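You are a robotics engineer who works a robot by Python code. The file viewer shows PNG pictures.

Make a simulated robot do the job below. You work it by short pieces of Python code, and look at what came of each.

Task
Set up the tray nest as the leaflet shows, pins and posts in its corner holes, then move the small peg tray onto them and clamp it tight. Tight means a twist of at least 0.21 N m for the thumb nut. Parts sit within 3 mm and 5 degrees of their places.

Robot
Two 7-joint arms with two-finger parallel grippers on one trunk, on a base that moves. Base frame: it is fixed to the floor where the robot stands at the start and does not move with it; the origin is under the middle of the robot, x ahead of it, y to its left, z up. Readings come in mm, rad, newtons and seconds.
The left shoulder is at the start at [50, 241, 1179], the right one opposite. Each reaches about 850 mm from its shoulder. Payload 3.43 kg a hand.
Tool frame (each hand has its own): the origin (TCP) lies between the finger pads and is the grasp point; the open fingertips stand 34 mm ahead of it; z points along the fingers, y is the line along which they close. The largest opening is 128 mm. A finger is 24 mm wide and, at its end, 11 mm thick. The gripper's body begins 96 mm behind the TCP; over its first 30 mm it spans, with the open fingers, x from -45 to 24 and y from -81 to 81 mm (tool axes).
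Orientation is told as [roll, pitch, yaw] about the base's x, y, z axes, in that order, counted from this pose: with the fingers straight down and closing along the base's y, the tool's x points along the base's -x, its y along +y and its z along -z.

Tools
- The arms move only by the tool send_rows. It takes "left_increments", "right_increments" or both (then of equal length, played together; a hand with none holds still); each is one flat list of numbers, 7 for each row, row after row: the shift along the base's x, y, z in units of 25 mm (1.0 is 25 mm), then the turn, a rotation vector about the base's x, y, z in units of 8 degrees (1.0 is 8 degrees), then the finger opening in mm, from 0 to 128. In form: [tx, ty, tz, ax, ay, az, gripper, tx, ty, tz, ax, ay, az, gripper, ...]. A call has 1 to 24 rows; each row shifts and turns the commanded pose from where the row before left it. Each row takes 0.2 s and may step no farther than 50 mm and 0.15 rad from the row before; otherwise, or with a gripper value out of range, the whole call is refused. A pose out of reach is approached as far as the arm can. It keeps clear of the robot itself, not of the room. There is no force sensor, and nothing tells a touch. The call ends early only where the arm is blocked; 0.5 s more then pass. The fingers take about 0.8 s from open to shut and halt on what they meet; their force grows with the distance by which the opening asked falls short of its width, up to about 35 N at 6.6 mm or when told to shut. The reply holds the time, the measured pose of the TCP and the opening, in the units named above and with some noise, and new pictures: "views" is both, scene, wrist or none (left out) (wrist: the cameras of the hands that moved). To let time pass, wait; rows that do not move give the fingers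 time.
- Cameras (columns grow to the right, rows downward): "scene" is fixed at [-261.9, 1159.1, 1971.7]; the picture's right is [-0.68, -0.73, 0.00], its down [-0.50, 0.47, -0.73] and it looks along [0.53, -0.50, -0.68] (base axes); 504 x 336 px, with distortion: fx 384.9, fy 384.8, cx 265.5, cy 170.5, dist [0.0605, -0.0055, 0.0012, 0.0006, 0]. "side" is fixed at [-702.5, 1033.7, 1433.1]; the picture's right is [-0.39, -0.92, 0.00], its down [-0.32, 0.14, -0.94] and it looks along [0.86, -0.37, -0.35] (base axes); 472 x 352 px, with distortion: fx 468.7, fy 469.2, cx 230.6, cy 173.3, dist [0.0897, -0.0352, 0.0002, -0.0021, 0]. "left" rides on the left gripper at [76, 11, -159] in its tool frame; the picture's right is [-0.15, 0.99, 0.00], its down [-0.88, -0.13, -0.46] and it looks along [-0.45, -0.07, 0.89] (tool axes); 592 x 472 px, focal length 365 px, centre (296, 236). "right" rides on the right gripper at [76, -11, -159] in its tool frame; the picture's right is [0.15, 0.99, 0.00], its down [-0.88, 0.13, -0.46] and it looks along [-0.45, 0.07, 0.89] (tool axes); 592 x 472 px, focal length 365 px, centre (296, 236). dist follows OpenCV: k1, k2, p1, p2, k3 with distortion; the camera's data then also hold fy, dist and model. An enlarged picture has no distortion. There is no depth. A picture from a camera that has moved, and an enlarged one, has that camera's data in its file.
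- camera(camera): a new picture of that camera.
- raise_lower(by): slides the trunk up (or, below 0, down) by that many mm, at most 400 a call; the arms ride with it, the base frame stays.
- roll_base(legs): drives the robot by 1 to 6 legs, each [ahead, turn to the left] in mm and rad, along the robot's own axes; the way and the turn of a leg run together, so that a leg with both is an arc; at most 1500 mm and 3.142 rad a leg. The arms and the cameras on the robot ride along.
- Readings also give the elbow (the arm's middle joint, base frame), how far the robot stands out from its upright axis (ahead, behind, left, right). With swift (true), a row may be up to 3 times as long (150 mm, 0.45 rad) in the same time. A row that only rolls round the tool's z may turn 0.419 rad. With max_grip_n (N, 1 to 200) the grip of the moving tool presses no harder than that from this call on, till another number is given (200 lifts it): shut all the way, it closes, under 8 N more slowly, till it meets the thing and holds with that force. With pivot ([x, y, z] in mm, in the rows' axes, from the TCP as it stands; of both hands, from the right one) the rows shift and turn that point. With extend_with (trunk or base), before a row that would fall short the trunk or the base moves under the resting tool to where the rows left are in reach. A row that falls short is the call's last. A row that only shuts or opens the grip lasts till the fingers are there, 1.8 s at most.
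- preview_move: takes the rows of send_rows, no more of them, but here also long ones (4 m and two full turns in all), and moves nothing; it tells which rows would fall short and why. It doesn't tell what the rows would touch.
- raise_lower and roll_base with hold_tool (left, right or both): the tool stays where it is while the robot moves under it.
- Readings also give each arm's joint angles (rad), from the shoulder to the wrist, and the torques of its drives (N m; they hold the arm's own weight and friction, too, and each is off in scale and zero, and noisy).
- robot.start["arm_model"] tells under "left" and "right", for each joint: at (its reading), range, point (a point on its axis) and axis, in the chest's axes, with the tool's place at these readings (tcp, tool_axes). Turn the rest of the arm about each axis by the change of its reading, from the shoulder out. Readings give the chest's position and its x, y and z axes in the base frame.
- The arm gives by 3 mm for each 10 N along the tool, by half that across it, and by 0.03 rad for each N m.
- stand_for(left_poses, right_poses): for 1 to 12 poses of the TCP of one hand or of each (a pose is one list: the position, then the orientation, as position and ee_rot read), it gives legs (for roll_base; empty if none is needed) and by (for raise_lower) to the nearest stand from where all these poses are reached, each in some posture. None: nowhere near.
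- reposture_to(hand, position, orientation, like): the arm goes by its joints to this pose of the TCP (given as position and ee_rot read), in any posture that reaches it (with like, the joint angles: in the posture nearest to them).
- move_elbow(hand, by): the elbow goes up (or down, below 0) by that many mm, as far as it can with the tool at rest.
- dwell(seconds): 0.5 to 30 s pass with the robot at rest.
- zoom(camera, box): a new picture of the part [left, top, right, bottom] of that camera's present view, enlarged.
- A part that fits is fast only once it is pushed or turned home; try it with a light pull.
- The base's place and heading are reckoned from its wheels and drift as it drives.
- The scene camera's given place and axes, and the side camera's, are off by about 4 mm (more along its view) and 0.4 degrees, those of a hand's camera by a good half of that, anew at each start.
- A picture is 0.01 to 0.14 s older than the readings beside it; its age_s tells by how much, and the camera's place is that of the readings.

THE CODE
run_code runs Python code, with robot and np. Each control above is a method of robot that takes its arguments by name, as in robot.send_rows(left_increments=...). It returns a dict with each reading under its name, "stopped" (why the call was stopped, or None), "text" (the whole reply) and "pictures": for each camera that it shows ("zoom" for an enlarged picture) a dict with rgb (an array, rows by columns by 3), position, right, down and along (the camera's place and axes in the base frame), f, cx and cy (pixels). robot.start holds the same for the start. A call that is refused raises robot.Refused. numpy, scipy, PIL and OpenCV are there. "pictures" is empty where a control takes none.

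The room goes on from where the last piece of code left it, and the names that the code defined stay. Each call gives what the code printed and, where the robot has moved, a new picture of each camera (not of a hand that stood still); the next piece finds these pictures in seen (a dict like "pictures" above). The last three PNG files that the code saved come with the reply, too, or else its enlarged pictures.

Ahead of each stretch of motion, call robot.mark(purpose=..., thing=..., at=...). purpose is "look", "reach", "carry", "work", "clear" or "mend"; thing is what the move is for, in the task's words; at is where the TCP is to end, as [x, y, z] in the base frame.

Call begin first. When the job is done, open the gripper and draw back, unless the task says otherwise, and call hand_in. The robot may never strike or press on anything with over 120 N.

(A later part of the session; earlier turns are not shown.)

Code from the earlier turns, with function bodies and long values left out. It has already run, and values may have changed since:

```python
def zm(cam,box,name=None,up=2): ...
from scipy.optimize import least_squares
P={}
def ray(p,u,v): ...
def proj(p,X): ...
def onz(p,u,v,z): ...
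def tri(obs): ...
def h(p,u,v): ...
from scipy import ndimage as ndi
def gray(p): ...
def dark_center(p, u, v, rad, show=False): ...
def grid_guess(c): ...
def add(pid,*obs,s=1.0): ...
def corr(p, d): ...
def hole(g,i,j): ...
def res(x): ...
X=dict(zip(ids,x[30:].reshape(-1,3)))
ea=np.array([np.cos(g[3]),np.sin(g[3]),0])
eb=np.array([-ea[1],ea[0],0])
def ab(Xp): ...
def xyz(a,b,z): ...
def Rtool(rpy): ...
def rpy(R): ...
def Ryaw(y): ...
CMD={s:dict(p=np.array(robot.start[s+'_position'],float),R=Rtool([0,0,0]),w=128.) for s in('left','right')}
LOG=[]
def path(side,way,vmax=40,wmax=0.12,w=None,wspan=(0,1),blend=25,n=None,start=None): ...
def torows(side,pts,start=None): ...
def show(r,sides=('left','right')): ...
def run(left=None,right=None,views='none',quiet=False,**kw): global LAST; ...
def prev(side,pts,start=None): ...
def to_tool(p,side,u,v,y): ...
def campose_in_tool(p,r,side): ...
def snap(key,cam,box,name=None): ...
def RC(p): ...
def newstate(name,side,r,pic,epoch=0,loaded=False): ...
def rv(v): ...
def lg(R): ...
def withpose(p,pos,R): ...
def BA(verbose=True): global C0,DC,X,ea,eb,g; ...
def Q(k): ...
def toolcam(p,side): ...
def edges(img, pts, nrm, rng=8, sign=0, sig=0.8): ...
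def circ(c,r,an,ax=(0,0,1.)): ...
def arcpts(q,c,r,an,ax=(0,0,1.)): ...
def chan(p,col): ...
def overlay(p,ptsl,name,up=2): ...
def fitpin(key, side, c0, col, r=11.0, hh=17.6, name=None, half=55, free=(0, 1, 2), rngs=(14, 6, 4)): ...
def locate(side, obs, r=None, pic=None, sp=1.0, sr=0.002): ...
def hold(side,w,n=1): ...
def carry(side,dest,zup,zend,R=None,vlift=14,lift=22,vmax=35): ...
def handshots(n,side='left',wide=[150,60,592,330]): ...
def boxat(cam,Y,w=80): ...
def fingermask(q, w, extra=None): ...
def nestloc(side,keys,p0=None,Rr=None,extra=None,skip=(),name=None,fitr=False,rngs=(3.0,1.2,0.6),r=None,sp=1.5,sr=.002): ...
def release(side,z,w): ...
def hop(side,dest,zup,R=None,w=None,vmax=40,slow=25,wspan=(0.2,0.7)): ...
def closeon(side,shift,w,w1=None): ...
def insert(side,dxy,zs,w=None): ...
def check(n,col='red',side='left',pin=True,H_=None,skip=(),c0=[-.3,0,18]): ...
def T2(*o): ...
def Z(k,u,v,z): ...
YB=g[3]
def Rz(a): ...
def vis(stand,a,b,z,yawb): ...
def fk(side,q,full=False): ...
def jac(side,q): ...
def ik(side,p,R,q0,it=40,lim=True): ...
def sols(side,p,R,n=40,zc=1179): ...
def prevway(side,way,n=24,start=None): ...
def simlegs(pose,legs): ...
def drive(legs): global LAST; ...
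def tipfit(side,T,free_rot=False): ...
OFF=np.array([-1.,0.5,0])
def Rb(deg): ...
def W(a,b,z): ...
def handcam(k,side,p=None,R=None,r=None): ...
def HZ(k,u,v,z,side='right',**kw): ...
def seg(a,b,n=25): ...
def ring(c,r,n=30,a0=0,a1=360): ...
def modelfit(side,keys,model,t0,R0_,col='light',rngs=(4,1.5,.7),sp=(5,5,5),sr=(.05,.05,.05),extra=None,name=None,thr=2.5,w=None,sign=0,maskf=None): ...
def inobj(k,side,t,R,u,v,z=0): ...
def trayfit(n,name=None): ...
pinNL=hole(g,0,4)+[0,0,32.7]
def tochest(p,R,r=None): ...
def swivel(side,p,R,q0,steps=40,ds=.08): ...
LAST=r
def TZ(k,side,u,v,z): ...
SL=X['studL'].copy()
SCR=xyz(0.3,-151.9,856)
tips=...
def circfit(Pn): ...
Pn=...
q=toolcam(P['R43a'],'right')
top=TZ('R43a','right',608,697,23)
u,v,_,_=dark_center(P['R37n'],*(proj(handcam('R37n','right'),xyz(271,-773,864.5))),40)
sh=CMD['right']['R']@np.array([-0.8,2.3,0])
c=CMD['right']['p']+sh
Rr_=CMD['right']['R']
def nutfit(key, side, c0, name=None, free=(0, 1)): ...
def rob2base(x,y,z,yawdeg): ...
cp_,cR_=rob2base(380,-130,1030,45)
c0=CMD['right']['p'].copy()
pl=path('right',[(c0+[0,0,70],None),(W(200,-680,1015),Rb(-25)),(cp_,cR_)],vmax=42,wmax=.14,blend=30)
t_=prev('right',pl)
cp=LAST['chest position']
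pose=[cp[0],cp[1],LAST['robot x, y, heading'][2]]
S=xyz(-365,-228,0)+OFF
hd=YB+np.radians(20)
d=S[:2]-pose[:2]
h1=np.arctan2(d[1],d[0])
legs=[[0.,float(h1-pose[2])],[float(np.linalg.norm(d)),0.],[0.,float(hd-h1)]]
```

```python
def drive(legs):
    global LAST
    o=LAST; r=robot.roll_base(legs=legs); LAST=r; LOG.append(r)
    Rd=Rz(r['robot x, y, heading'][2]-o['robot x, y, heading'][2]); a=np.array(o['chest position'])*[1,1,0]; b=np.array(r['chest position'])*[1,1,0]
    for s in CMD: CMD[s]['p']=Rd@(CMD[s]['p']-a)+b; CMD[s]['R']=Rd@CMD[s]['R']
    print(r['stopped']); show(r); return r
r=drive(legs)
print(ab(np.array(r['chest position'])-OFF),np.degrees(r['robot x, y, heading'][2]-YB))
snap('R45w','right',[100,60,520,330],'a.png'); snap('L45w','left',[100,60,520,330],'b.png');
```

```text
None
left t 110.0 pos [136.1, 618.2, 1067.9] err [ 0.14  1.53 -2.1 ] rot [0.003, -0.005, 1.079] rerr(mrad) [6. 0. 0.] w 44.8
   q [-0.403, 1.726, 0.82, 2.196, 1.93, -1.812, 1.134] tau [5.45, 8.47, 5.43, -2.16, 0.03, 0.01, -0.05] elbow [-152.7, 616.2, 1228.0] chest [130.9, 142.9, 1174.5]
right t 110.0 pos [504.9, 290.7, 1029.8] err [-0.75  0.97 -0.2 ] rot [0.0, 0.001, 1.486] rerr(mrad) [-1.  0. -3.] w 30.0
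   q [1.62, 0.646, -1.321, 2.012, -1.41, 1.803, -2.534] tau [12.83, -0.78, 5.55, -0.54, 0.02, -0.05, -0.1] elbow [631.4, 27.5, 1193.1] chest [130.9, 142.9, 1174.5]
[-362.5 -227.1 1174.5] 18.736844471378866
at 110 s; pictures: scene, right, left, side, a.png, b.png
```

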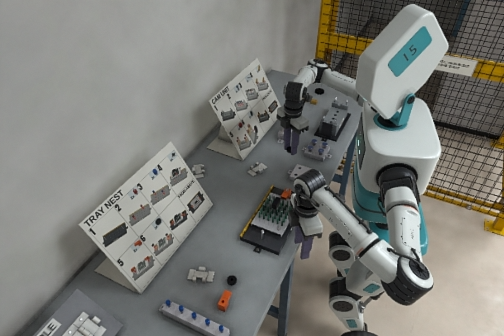

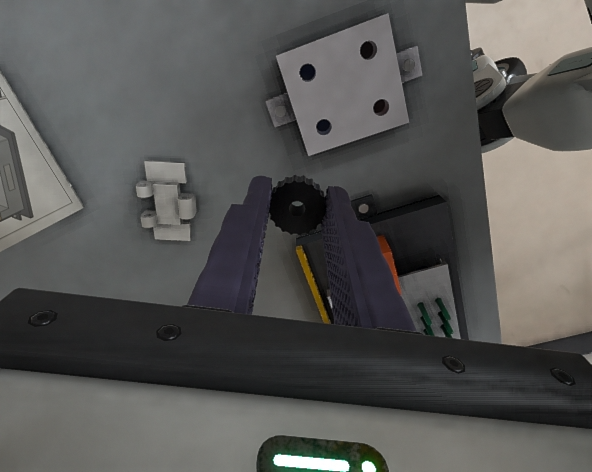

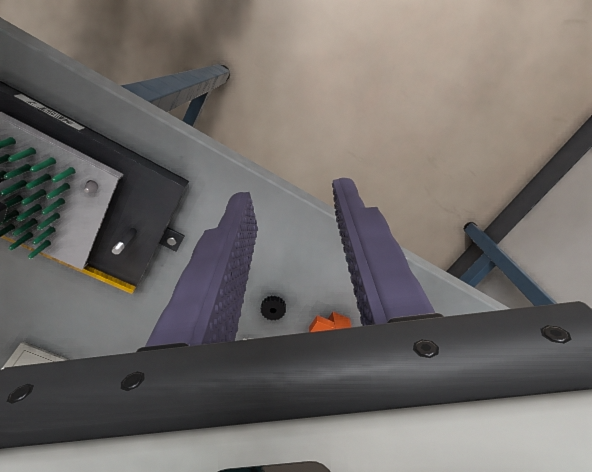

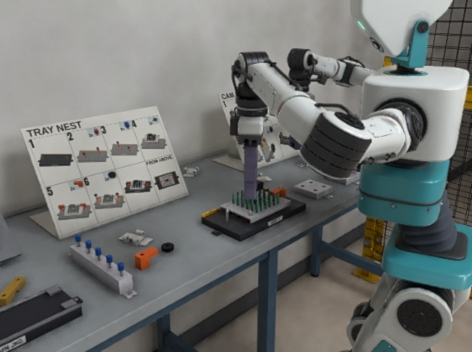

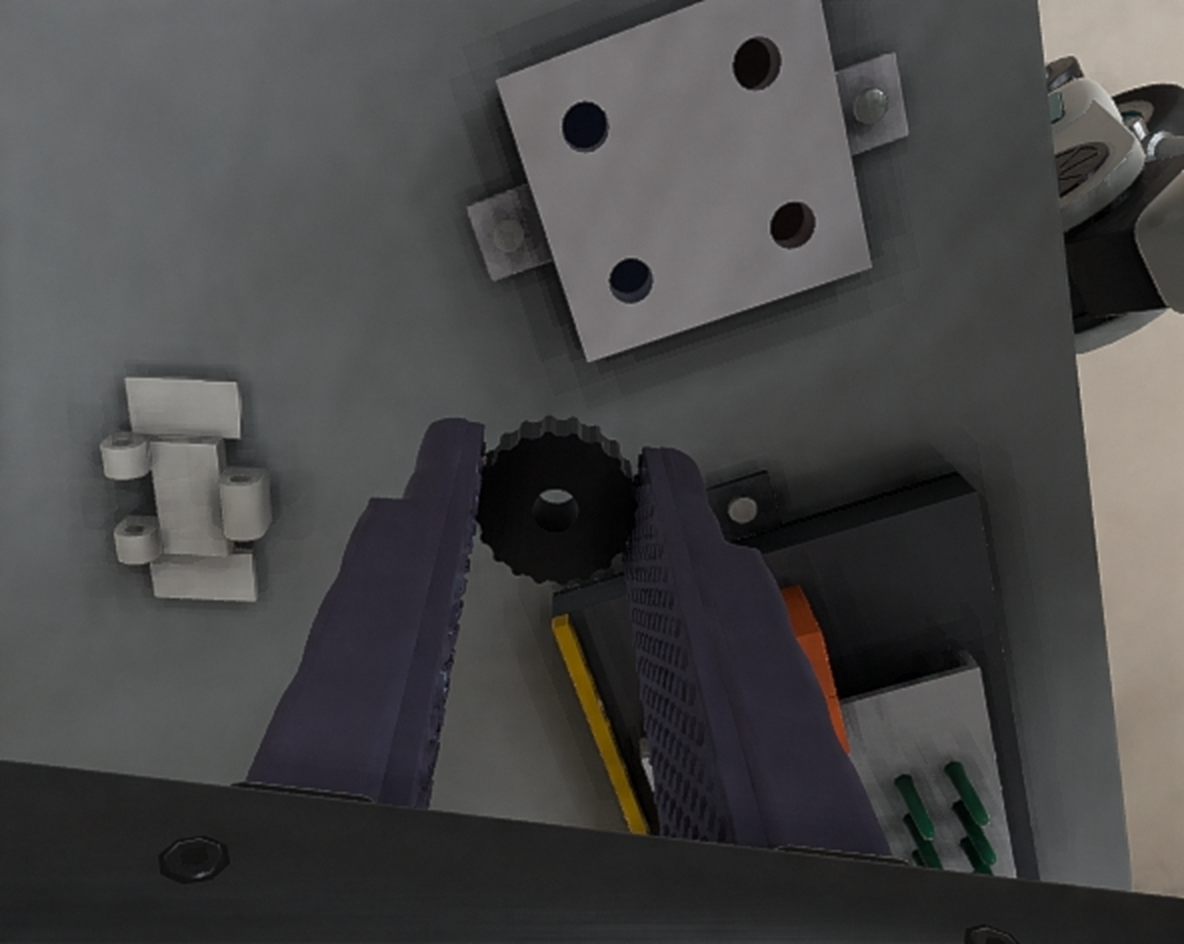

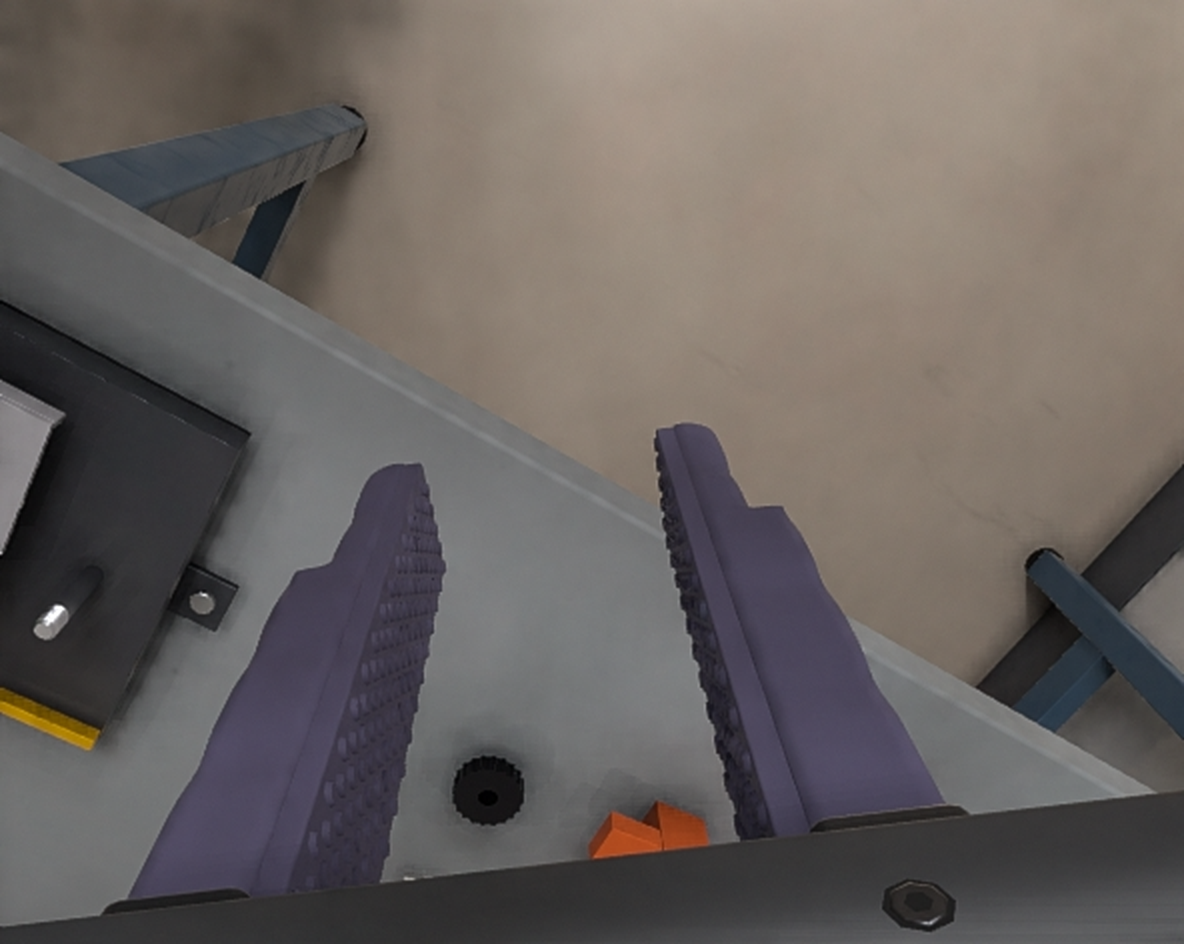

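```python
obs=[('R45w',X['hoNL'],872/2,266/2),('R45w',X['hoFL'],589/2,361/2),('R45w',SCR,742/2,510/2),('R45w',X['bNR'],956/2,474/2),('R45w',X['cNR'],977/2,493/2),('R45w',xyz(-60,-85,889.9),980/2,668/2)]
for nm,u,v in(('redR',757,63),('redL',793,225),('blueR',585,126),('blueL',631,280)): obs.append(('R45w',np.r_[X[nm][:2],869.8],u/2,v/2))
pr_,Rr_,e=locate('right',obs,sp=np.array([20,20,1.]),sr=np.array([.002,.002,.05])); print('right',np.array(LAST['right_position'])-pr_,CMD['right']['p']-pr_,lg(Rtool(LAST['right_ee_rot'])@Rr_.T)*1000,e)
obs=[('L45w',SL,46/2,630/2),('L45w',X['cNL'],247/2,445/2),('L45w',X['bNL'],251/2,433/2),('L45w',xyz(0,151.9,856),202/2,602/2),('L45w',xyz(75.2,139.7,877),93/2,750/2),('L45w',xyz(-60,85,889.9),54/2,424/2)]
pl_,Rl_,e=locate('left',obs,sp=np.array([20,20,1.]),sr=np.array([.002,.002,.05])); print('left',np.array(LAST['left_position'])-pl_,CMD['left']['p']-pl_,lg(Rtool(LAST['left_ee_rot'])@Rl_.T)*1000,e)
print('nutL',HZ('L45w',487,797,864.2,'left',p=pl_,R=Rl_),'clamp nose corner',HZ('L45w',608,822,883,'left',p=pl_,R=Rl_))
print([Z('Sl',u,v,883) for u,v in((681,401),)],Z('Sl',749,232,864.2))
print('chain pins',[Z('Sl',u,v,925) for u,v in((255,393),(456,489),(668,591))],T2(('Sl',668,591),('Dl',406,342)),'link',Z('Sl',600,246,853),Z('Sl',616,169,853))
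```

```text
right [-5.43  3.61  0.33] [-4.67  2.64  0.53] [0.9  0.01 7.78] 0.49562789531970397
left [-12.08  -2.95  -0.11] [-12.21  -4.48   1.99] [-0.43  0.03 23.62] 1.3889890410166514
nutL [ 23.5 296.2 864.2] clamp nose corner [ -4.3 340.4 883. ]
[array([  3.1, 383.8, 883. ])] [ 21.3 297.8 864.2]
chain pins [array([134.9, 468. , 925. ]), array([ 46.3, 467.8, 925. ]), array([-42.9, 467.9, 925. ])] (array([-38.7, 463.3, 911.6]), [0.6, 0.6]) link [ 78.  324.5 853. ] [ 90.9 289.9 853. ]
at 110 s; pictures: none, as the robot has not moved
```

```python
snap('L45z','left',[60,150,240,300],'a.png'); snap('L45y','left',[0,60,200,230],'b.png');
```

```text
at 110 s; pictures: a.png, b.png
```

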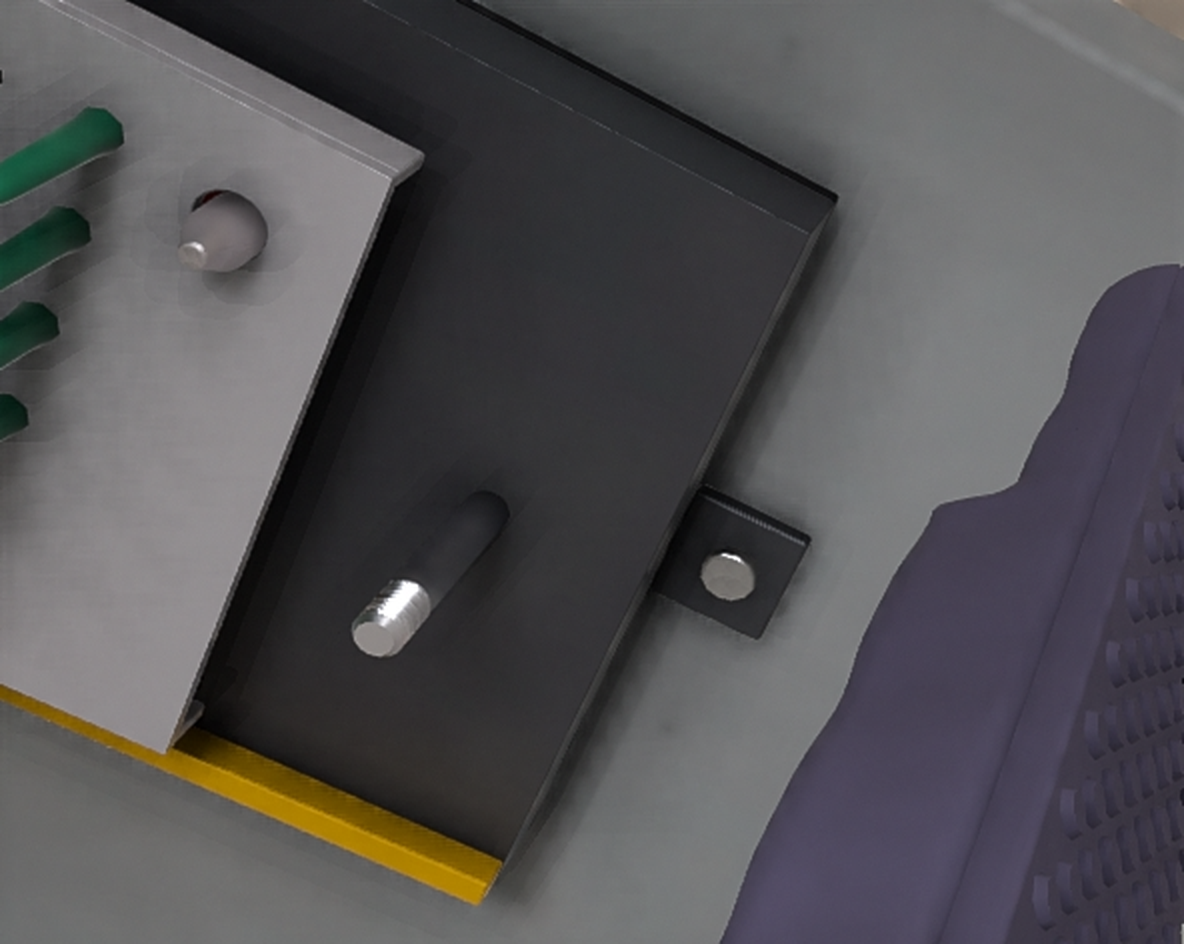

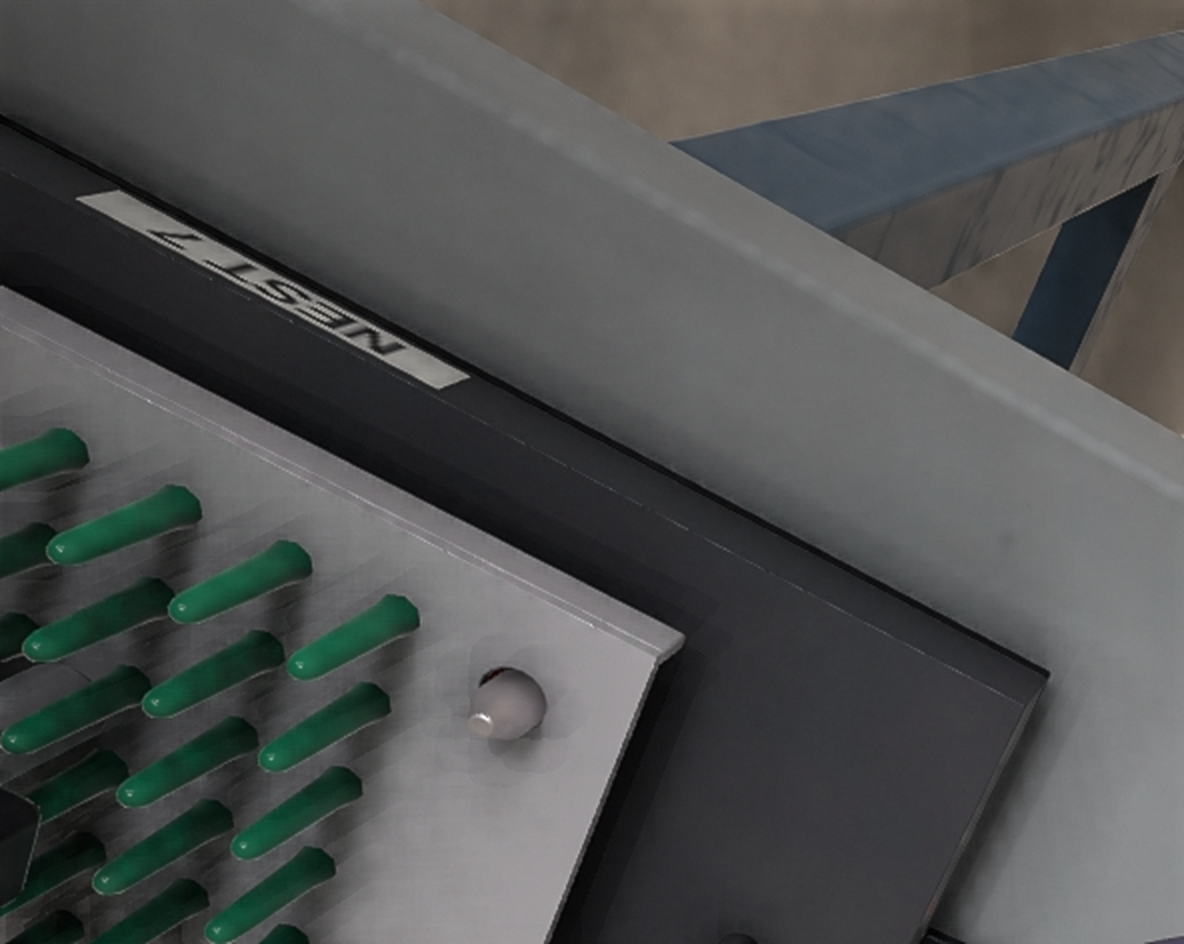

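```python
SCL=xyz(0,151.9,856)
obs=[('L45z',SL,374/2,639/2),('L45z',X['cNL'],809/2,234/2),('L45z',X['bNL'],837/2,196/2),('L45z',SCL,727/2,578/2),('L45z',xyz(75.2,139.7,877),480/2,905/2),('L45z',pinNL,190/2,255/2),('L45z',np.r_[SL[:2],869.6],487/2,513/2)]
pl_,Rl_,e=locate('left',obs,sp=np.array([20,20,1.]),sr=np.array([.002,.002,.05])); print('left',np.array(LAST['left_position'])-pl_,CMD['left']['p']-pl_,lg(Rtool(LAST['left_ee_rot'])@Rl_.T)*1000,e)
for k,Y,u,v in obs: print((proj(handcam(k,'left',p=pl_,R=Rl_),Y)-[u,v]).round(1),end=' ')
print('\ntray corners',HZ('L45z',390,179,889.9,'left',p=pl_,R=Rl_),HZ('L45z',164,754,889.9,'left',p=pl_,R=Rl_))
print('nutL',HZ('L45w',487,797,864.2,'left',p=pl_,R=Rl_),'clamp nose corner',HZ('L45w',608,822,883,'left',p=pl_,R=Rl_))
```

```text
left [-11.35  -2.14   0.76] [-11.48  -3.67   2.86] [-0.21  0.24 20.  ] 1.0513735434229856
[-0.1 -0.2] [-0.8 -0.1] [0.2 0.1] [ 1.1 -0.4] [-0.4  2.8] [0.7 1.6] [-0.3 -1.4] 
tray corners [-60.   84.  889.9] [ 59.1  83.6 889.9]
nutL [ 21.6 296.  864.2] clamp nose corner [ -6.3 340.1 883. ]
at 110 s; pictures: none, as the robot has not moved
```

```python
DR=dict(d=0.016,c=np.array([320,455,0.]),t=np.array([-8.4,0.7,0]))
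def toO(p): return Rz(DR['d'])@(p-DR['c'])+DR['c']+DR['t']
def toW(p): return Rz(-DR['d'])@(p-DR['c']-DR['t'])+DR['c']
def W(a,b,z): return toO(xyz(a,b,z))
def Rb(deg): return Ryaw(YB+DR['d']+np.radians(deg))
eaO=Rz(DR['d'])@ea; ebO=Rz(DR['d'])@eb
d=W(3.3,382.3,895)
robot.mark(purpose='reach',thing='left clamp',at=[float(v) for v in d])
pl=path('left',[(d+[0,0,75],Rb(-86.5)),(d+[0,0,4],None)],vmax=40,wmax=.14,blend=25,w=42,wspan=(.2,.6)); pl.append((d,pl[-1][1],42))
t_=prev('left',pl); print(len(pl),t_); assert 'short' not in t_
r=run(left=pl,views='wrist')
snap('L46a','left',[204,150,364,300],'a.png');
```

```text
20 every row is in reach
left t 114.5 pos [233.1, 844.4, 892.1] err [ 0.04  1.22 -2.9 ] rot [0.002, -0.007, -1.12] rerr(mrad) [-5. -5. -3.] w 42.8
   q [-1.162, 2.304, 0.6, 1.138, 2.149, -1.131, -1.789] tau [12.98, 3.85, 4.47, -3.18, 0.03, -0.02, 0.02] elbow [24.7, 659.6, 1245.3] chest [131.1, 142.8, 1174.7]
at 114 s; pictures: scene, left, side, a.png
```

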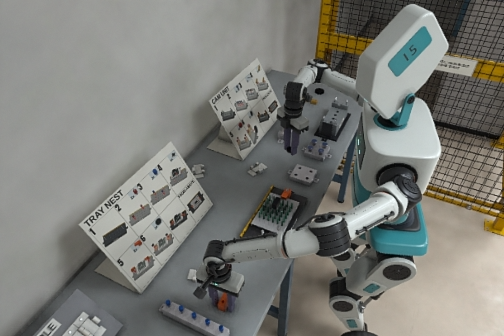

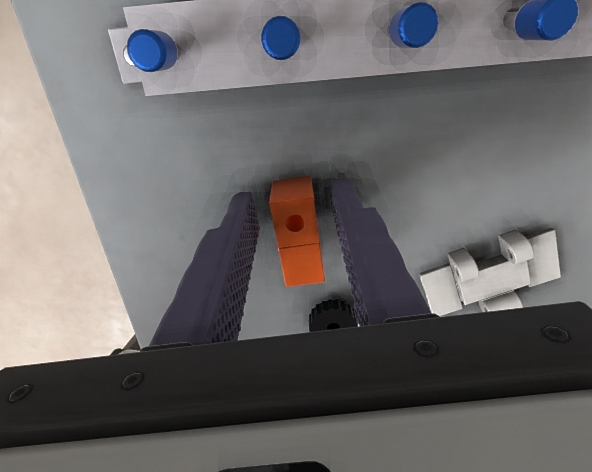

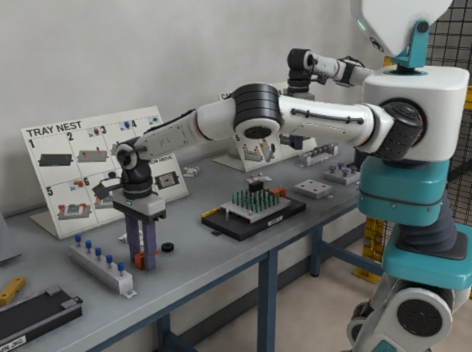

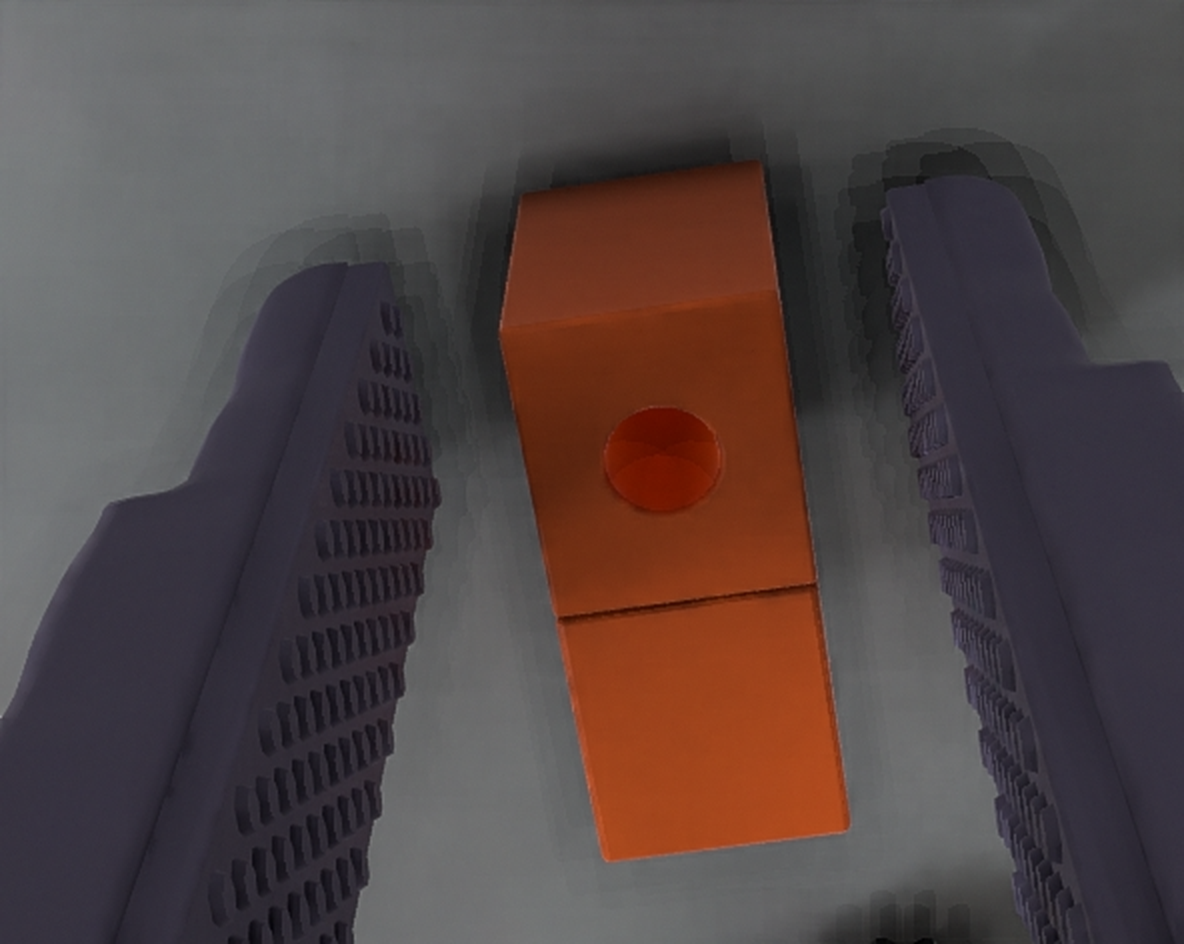

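```python
for z in(8.5,9.5): print([TZ('L46a','left',u,v,z) for u,v in((500,331),(778,292),(604,862),(851,829),(663,459))],[TZ('L46a','left',u,v,z+33) for u,v in((522,194),(761,160))])
cc=TZ('L46a','left',663,459,9.0); sh=CMD['left']['R']@np.array([cc[0]*.8,cc[1],0]); print(cc)
c=CMD['left']['p']+sh; RL=CMD['left']['R']
r=run(left=[(c,RL,34),(c,RL,8),(c,RL,8)],views='wrist')
snap('L47a','left',[204,150,364,300],'a.png');
```

```text
[array([ 13.33, -10.05,   8.5 ]), array([13.36, 11.65,  8.5 ]), array([-36.88,  -9.9 ,   8.5 ]), array([-36.62,  11.79,   8.5 ]), array([0.68, 0.84, 8.5 ])] [array([ 13.48, -10.09,  41.5 ]), array([13.47, 11.66, 41.5 ])]
[array([ 12.95, -10.19,   9.5 ]), array([12.98, 11.65,  9.5 ]), array([-37.56, -10.03,   9.5 ]), array([-37.3 ,  11.79,   9.5 ]), array([0.22, 0.78, 9.5 ])] [array([ 13.16, -10.2 ,  42.5 ]), array([13.15, 11.66, 42.5 ])]
[0.45 0.81 9.  ]
left t 115.8 pos [234.4, 846.8, 892.3] err [ 0.77  2.94 -2.7 ] rot [0.002, -0.007, -1.12] rerr(mrad) [-5. -5. -3.] w 21.6
   q [-1.169, 2.307, 0.606, 1.126, 2.152, -1.134, -1.796] tau [13.1, 4.0, 4.26, -3.34, 0.07, -0.01, -0.03] elbow [28.2, 662.6, 1243.7] chest [131.0, 142.8, 1174.8]
at 116 s; pictures: scene, left, side, a.png
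```

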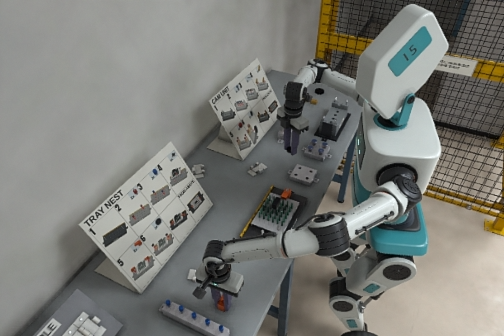

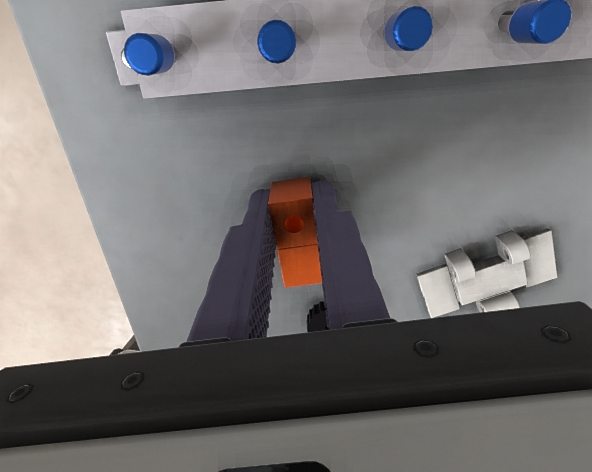

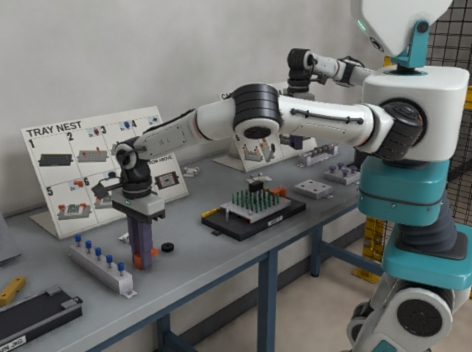

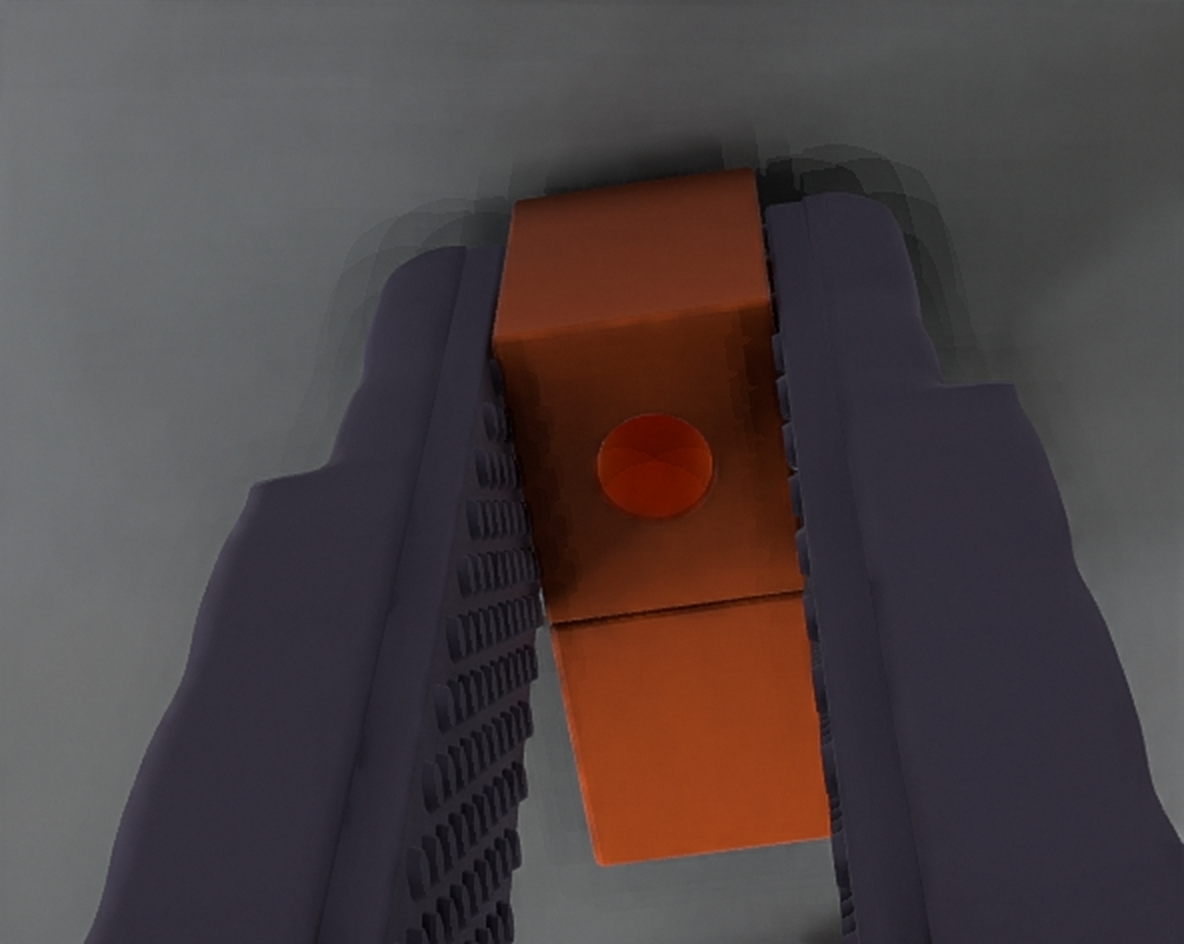

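```python
print([TZ('L47a','left',u,v,9.3) for u,v in((496,341),(769,301),(598,866),(655.5,466))],[TZ('L47a','left',u,v,42.3) for u,v in((514,202),(754,168))])
c0=CMD['left']['p'].copy()
robot.mark(purpose='carry',thing='left clamp onto the left stud',at=[float(v) for v in W(0,111.9,912)])
pl=path('left',[(c0+[0,0,55],None),(W(0,190,995),Rb(-90)),(W(0,111.9,990),None),(W(0,111.9,965),None)],vmax=38,blend=22)
print(np.array([ab(toW(q[0])) for q in pl])); t_=prev('left',pl); print(t_); assert 'short' not in t_
r=run(left=pl,views='wrist')
snap('L48a','left',[204,120,364,300],'a.png'); snap('L48w','left',[100,60,520,330],'b.png'); snap('D48','side',boxat('side',xyz(0,112,905),80),'c.png');
```

```text
[array([ 12.24, -10.62,   9.3 ]), array([12.43, 10.87,  9.3 ]), array([-37.76, -10.6 ,   9.3 ]), array([-0.21,  0.1 ,  9.3 ])] [array([ 12.58, -11.02,  42.3 ]), array([12.57, 10.94, 42.3 ])]
[[  4.1 382.7 906.6]
 [  4.1 381.6 936.7]
 [  3.5 357.1 956. ]
 [  2.7 319.4 964.8]
 [  1.9 281.7 973.6]
 [  1.1 244.  982.4]
 [  0.4 206.3 991.1]
 [  0.  168.1 993.6]
 [  0.  129.7 990.9]
 [  0.  112.8 975.8]
 [  0.  111.9 965. ]]
every row is in reach
left t 118.4 pos [334.2, 595.4, 962.6] err [ 0.64  3.27 -2.4 ] rot [0.001, -0.005, -1.174] rerr(mrad) [-4. -3.  4.] w 21.6
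   q [-0.897, 2.499, 0.756, 1.854, 2.026, -1.114, -0.997] tau [11.69, 2.39, 5.18, -3.0, -0.02, 0.04, -0.09] elbow [61.8, 628.1, 1322.2] chest [131.0, 142.9, 1174.9]
at 118 s; pictures: scene, left, side, a.png, b.png, c.png
```

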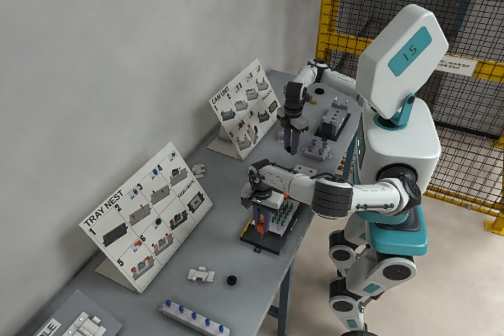

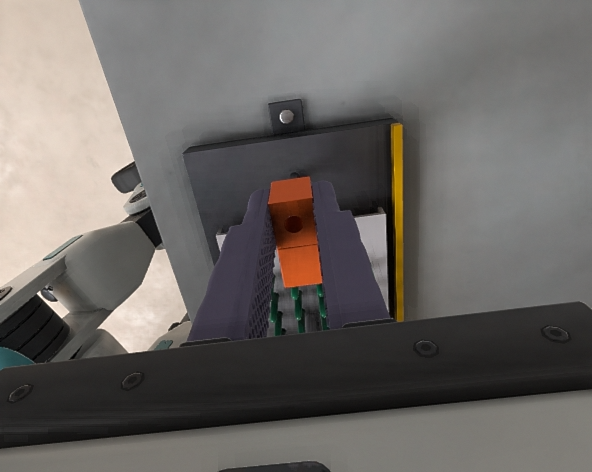

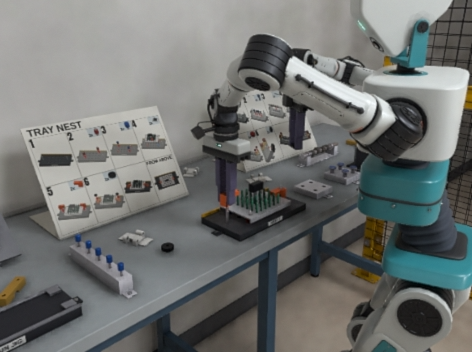

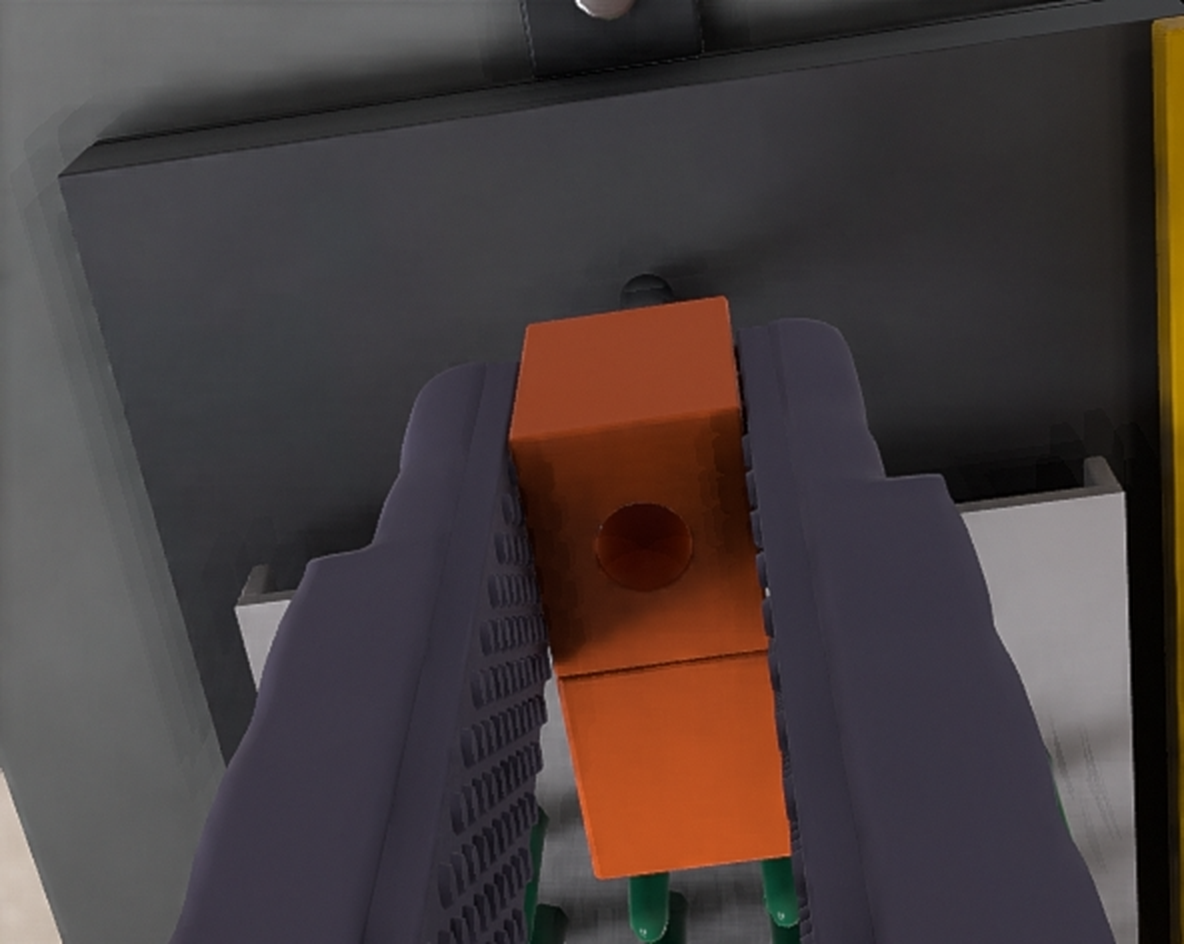

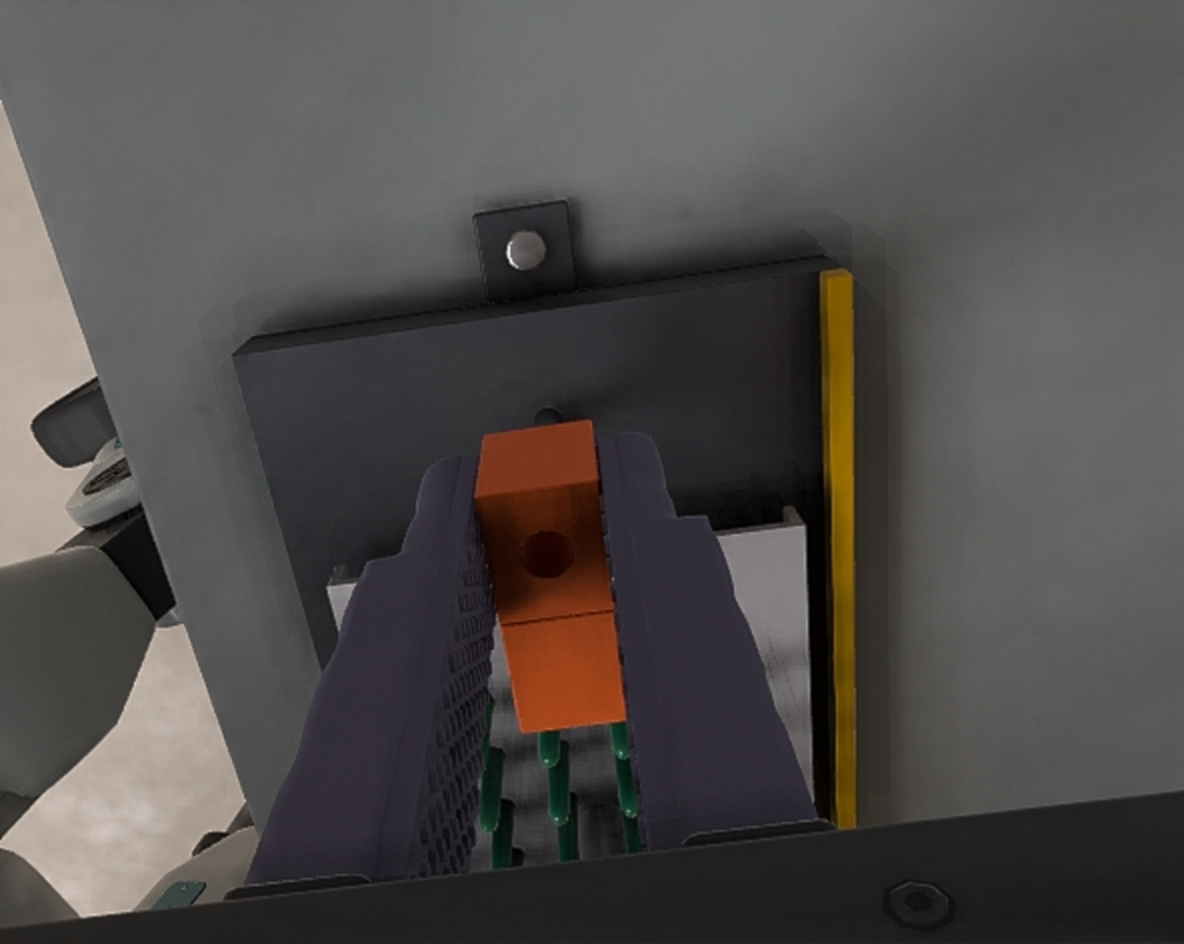

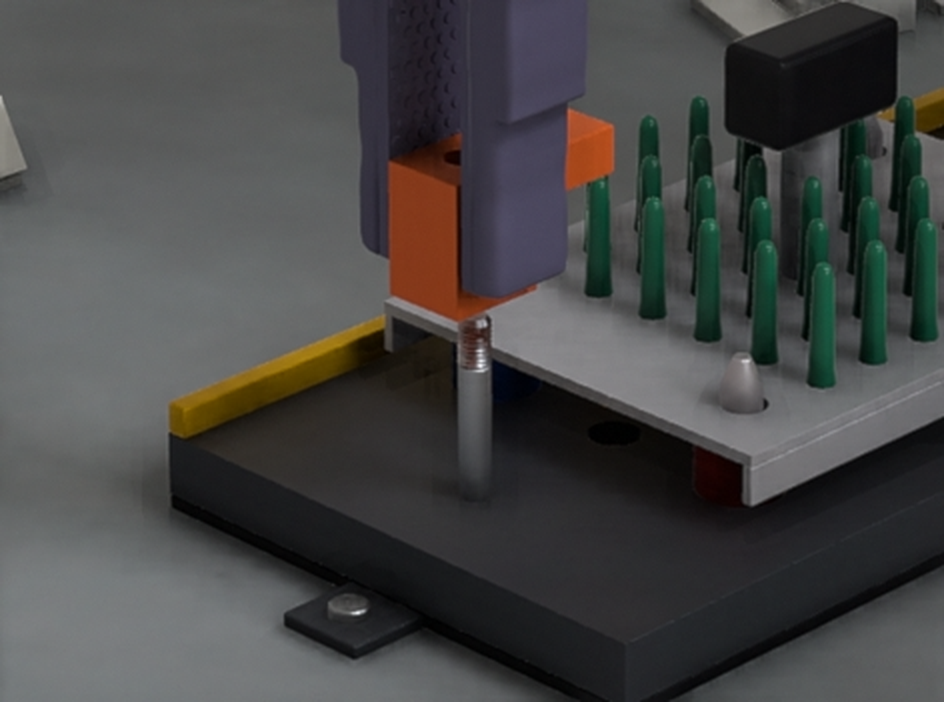

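```python
def locW(side,obs,sp=(5,5,1.),sr=(.002,.002,.01)):
    r=dict(LAST); r[side+'_position']=toW(np.array(LAST[side+'_position'])); e=list(LAST[side+'_ee_rot']); e[2]-=DR['d']; r[side+'_ee_rot']=e
    p,R,e=locate(side,obs,r=r,sp=np.array(sp),sr=np.array(sr))
    print('tool',ab(p),'yaw',round(np.degrees(rpy(R)[2]-YB),2),'tilt',rpy(R)[:2]*1000,'res',round(e,2),'vs cmd',toO(p)-CMD[side]['p']); return p,R
obs=[('L48a',X['cNL'],59/2,177/2),('L48a',X['bNL'],95/2,142/2),('L48a',np.r_[SL[:2],869.6],647/2,299.5/2),('L48w',SCL,526/2,250/2),('L48w',xyz(74.6,139.6,851),824/2,255/2),('L48w',xyz(75.2,139.7,877),853/2,273/2)]
p,R=locW('left',obs)
print('tray corners',HZ('L48a',235,607,889.9,'left',p=p,R=R),HZ('L48a',1125,492,889.9,'left',p=p,R=R))
bore=np.array([-0.3,0.0,42.3]); print('bore bottom',ab(p+R@bore),'stud',ab(SL))
qd=Q('D48'); print((proj(qd,[SL]+[p+R@(bore+v) for v in([13,11,0],[13,-11,0],[-13,-11,0],[13,11,-33],[-37.6,-11,-33])])*2).round(1))
print('seen stud (476,320) (391,294) (459,321) (536,290) (389,162) (613,125)')
```

```text
tool [  0.1 115.3 964. ] yaw -89.71 tilt [ 0.93 -5.08] res 0.25 vs cmd [-1.25  3.18 -1.01]
tray corners [-60.5  83.6 889.9] [ 59.6  83.5 889.9]
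bore bottom [  0.1 114.8 921.7] stud [  0.  111.9 914.2]
[[475.9 319. ]
 [391.4 295.7]
 [459.8 324.2]
 [541.2 289.7]
 [389.7 161.5]
 [616.6 125.4]]
seen stud (476,320) (391,294) (459,321) (536,290) (389,162) (613,125)
at 118 s; pictures: none, as the robot has not moved
```

```python
print('tray corner by side cam',[ (proj(qd,xyz(-60,b,z))*2).round(1) for b,z in((85,889.9),(84,889.9),(85,891.5))],[ (proj(qd,xyz(60,b,z))*2).round(1) for b,z in((85,889.9),(84,889.9))],'seen (752,459) (385,301)')
c0=CMD['left']['p'].copy(); Rg=Rz(-0.005)@CMD['left']['R']; dxy=-0.1*eaO-2.7*ebO
r=run(left=[(np.array([c0[0],c0[1],z])+dxy*f,Rg,8) for f,z in((.6,964),(1,962),(1,960))],views='wrist')
snap('L49a','left',[204,120,364,300],'a.png'); snap('L49w','left',[100,60,520,330],'b.png'); snap('D49','side',boxat('side',xyz(0,112,905),80),'c.png');
```

```text
tray corner by side cam [array([748.7, 460.8]), array([751.7, 459.4]), array([748.8, 454.4])] [array([380.3, 305. ]), array([383.3, 303.8])] seen (752,459) (385,301)
left t 119.5 pos [334.3, 592.7, 958.7] err [-0.2  3.1 -1.3] rot [0.0, -0.002, -1.185] rerr(mrad) [-2. -1. -2.] w 21.6
   q [-0.906, 2.506, 0.754, 1.859, 2.018, -1.101, -0.991] tau [12.36, 2.18, 4.92, -2.53, -0.04, 0.05, -0.01] elbow [66.1, 628.2, 1323.4] chest [131.0, 142.9, 1174.9]
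at 119 s; pictures: scene, left, side, a.png, b.png, c.png
```

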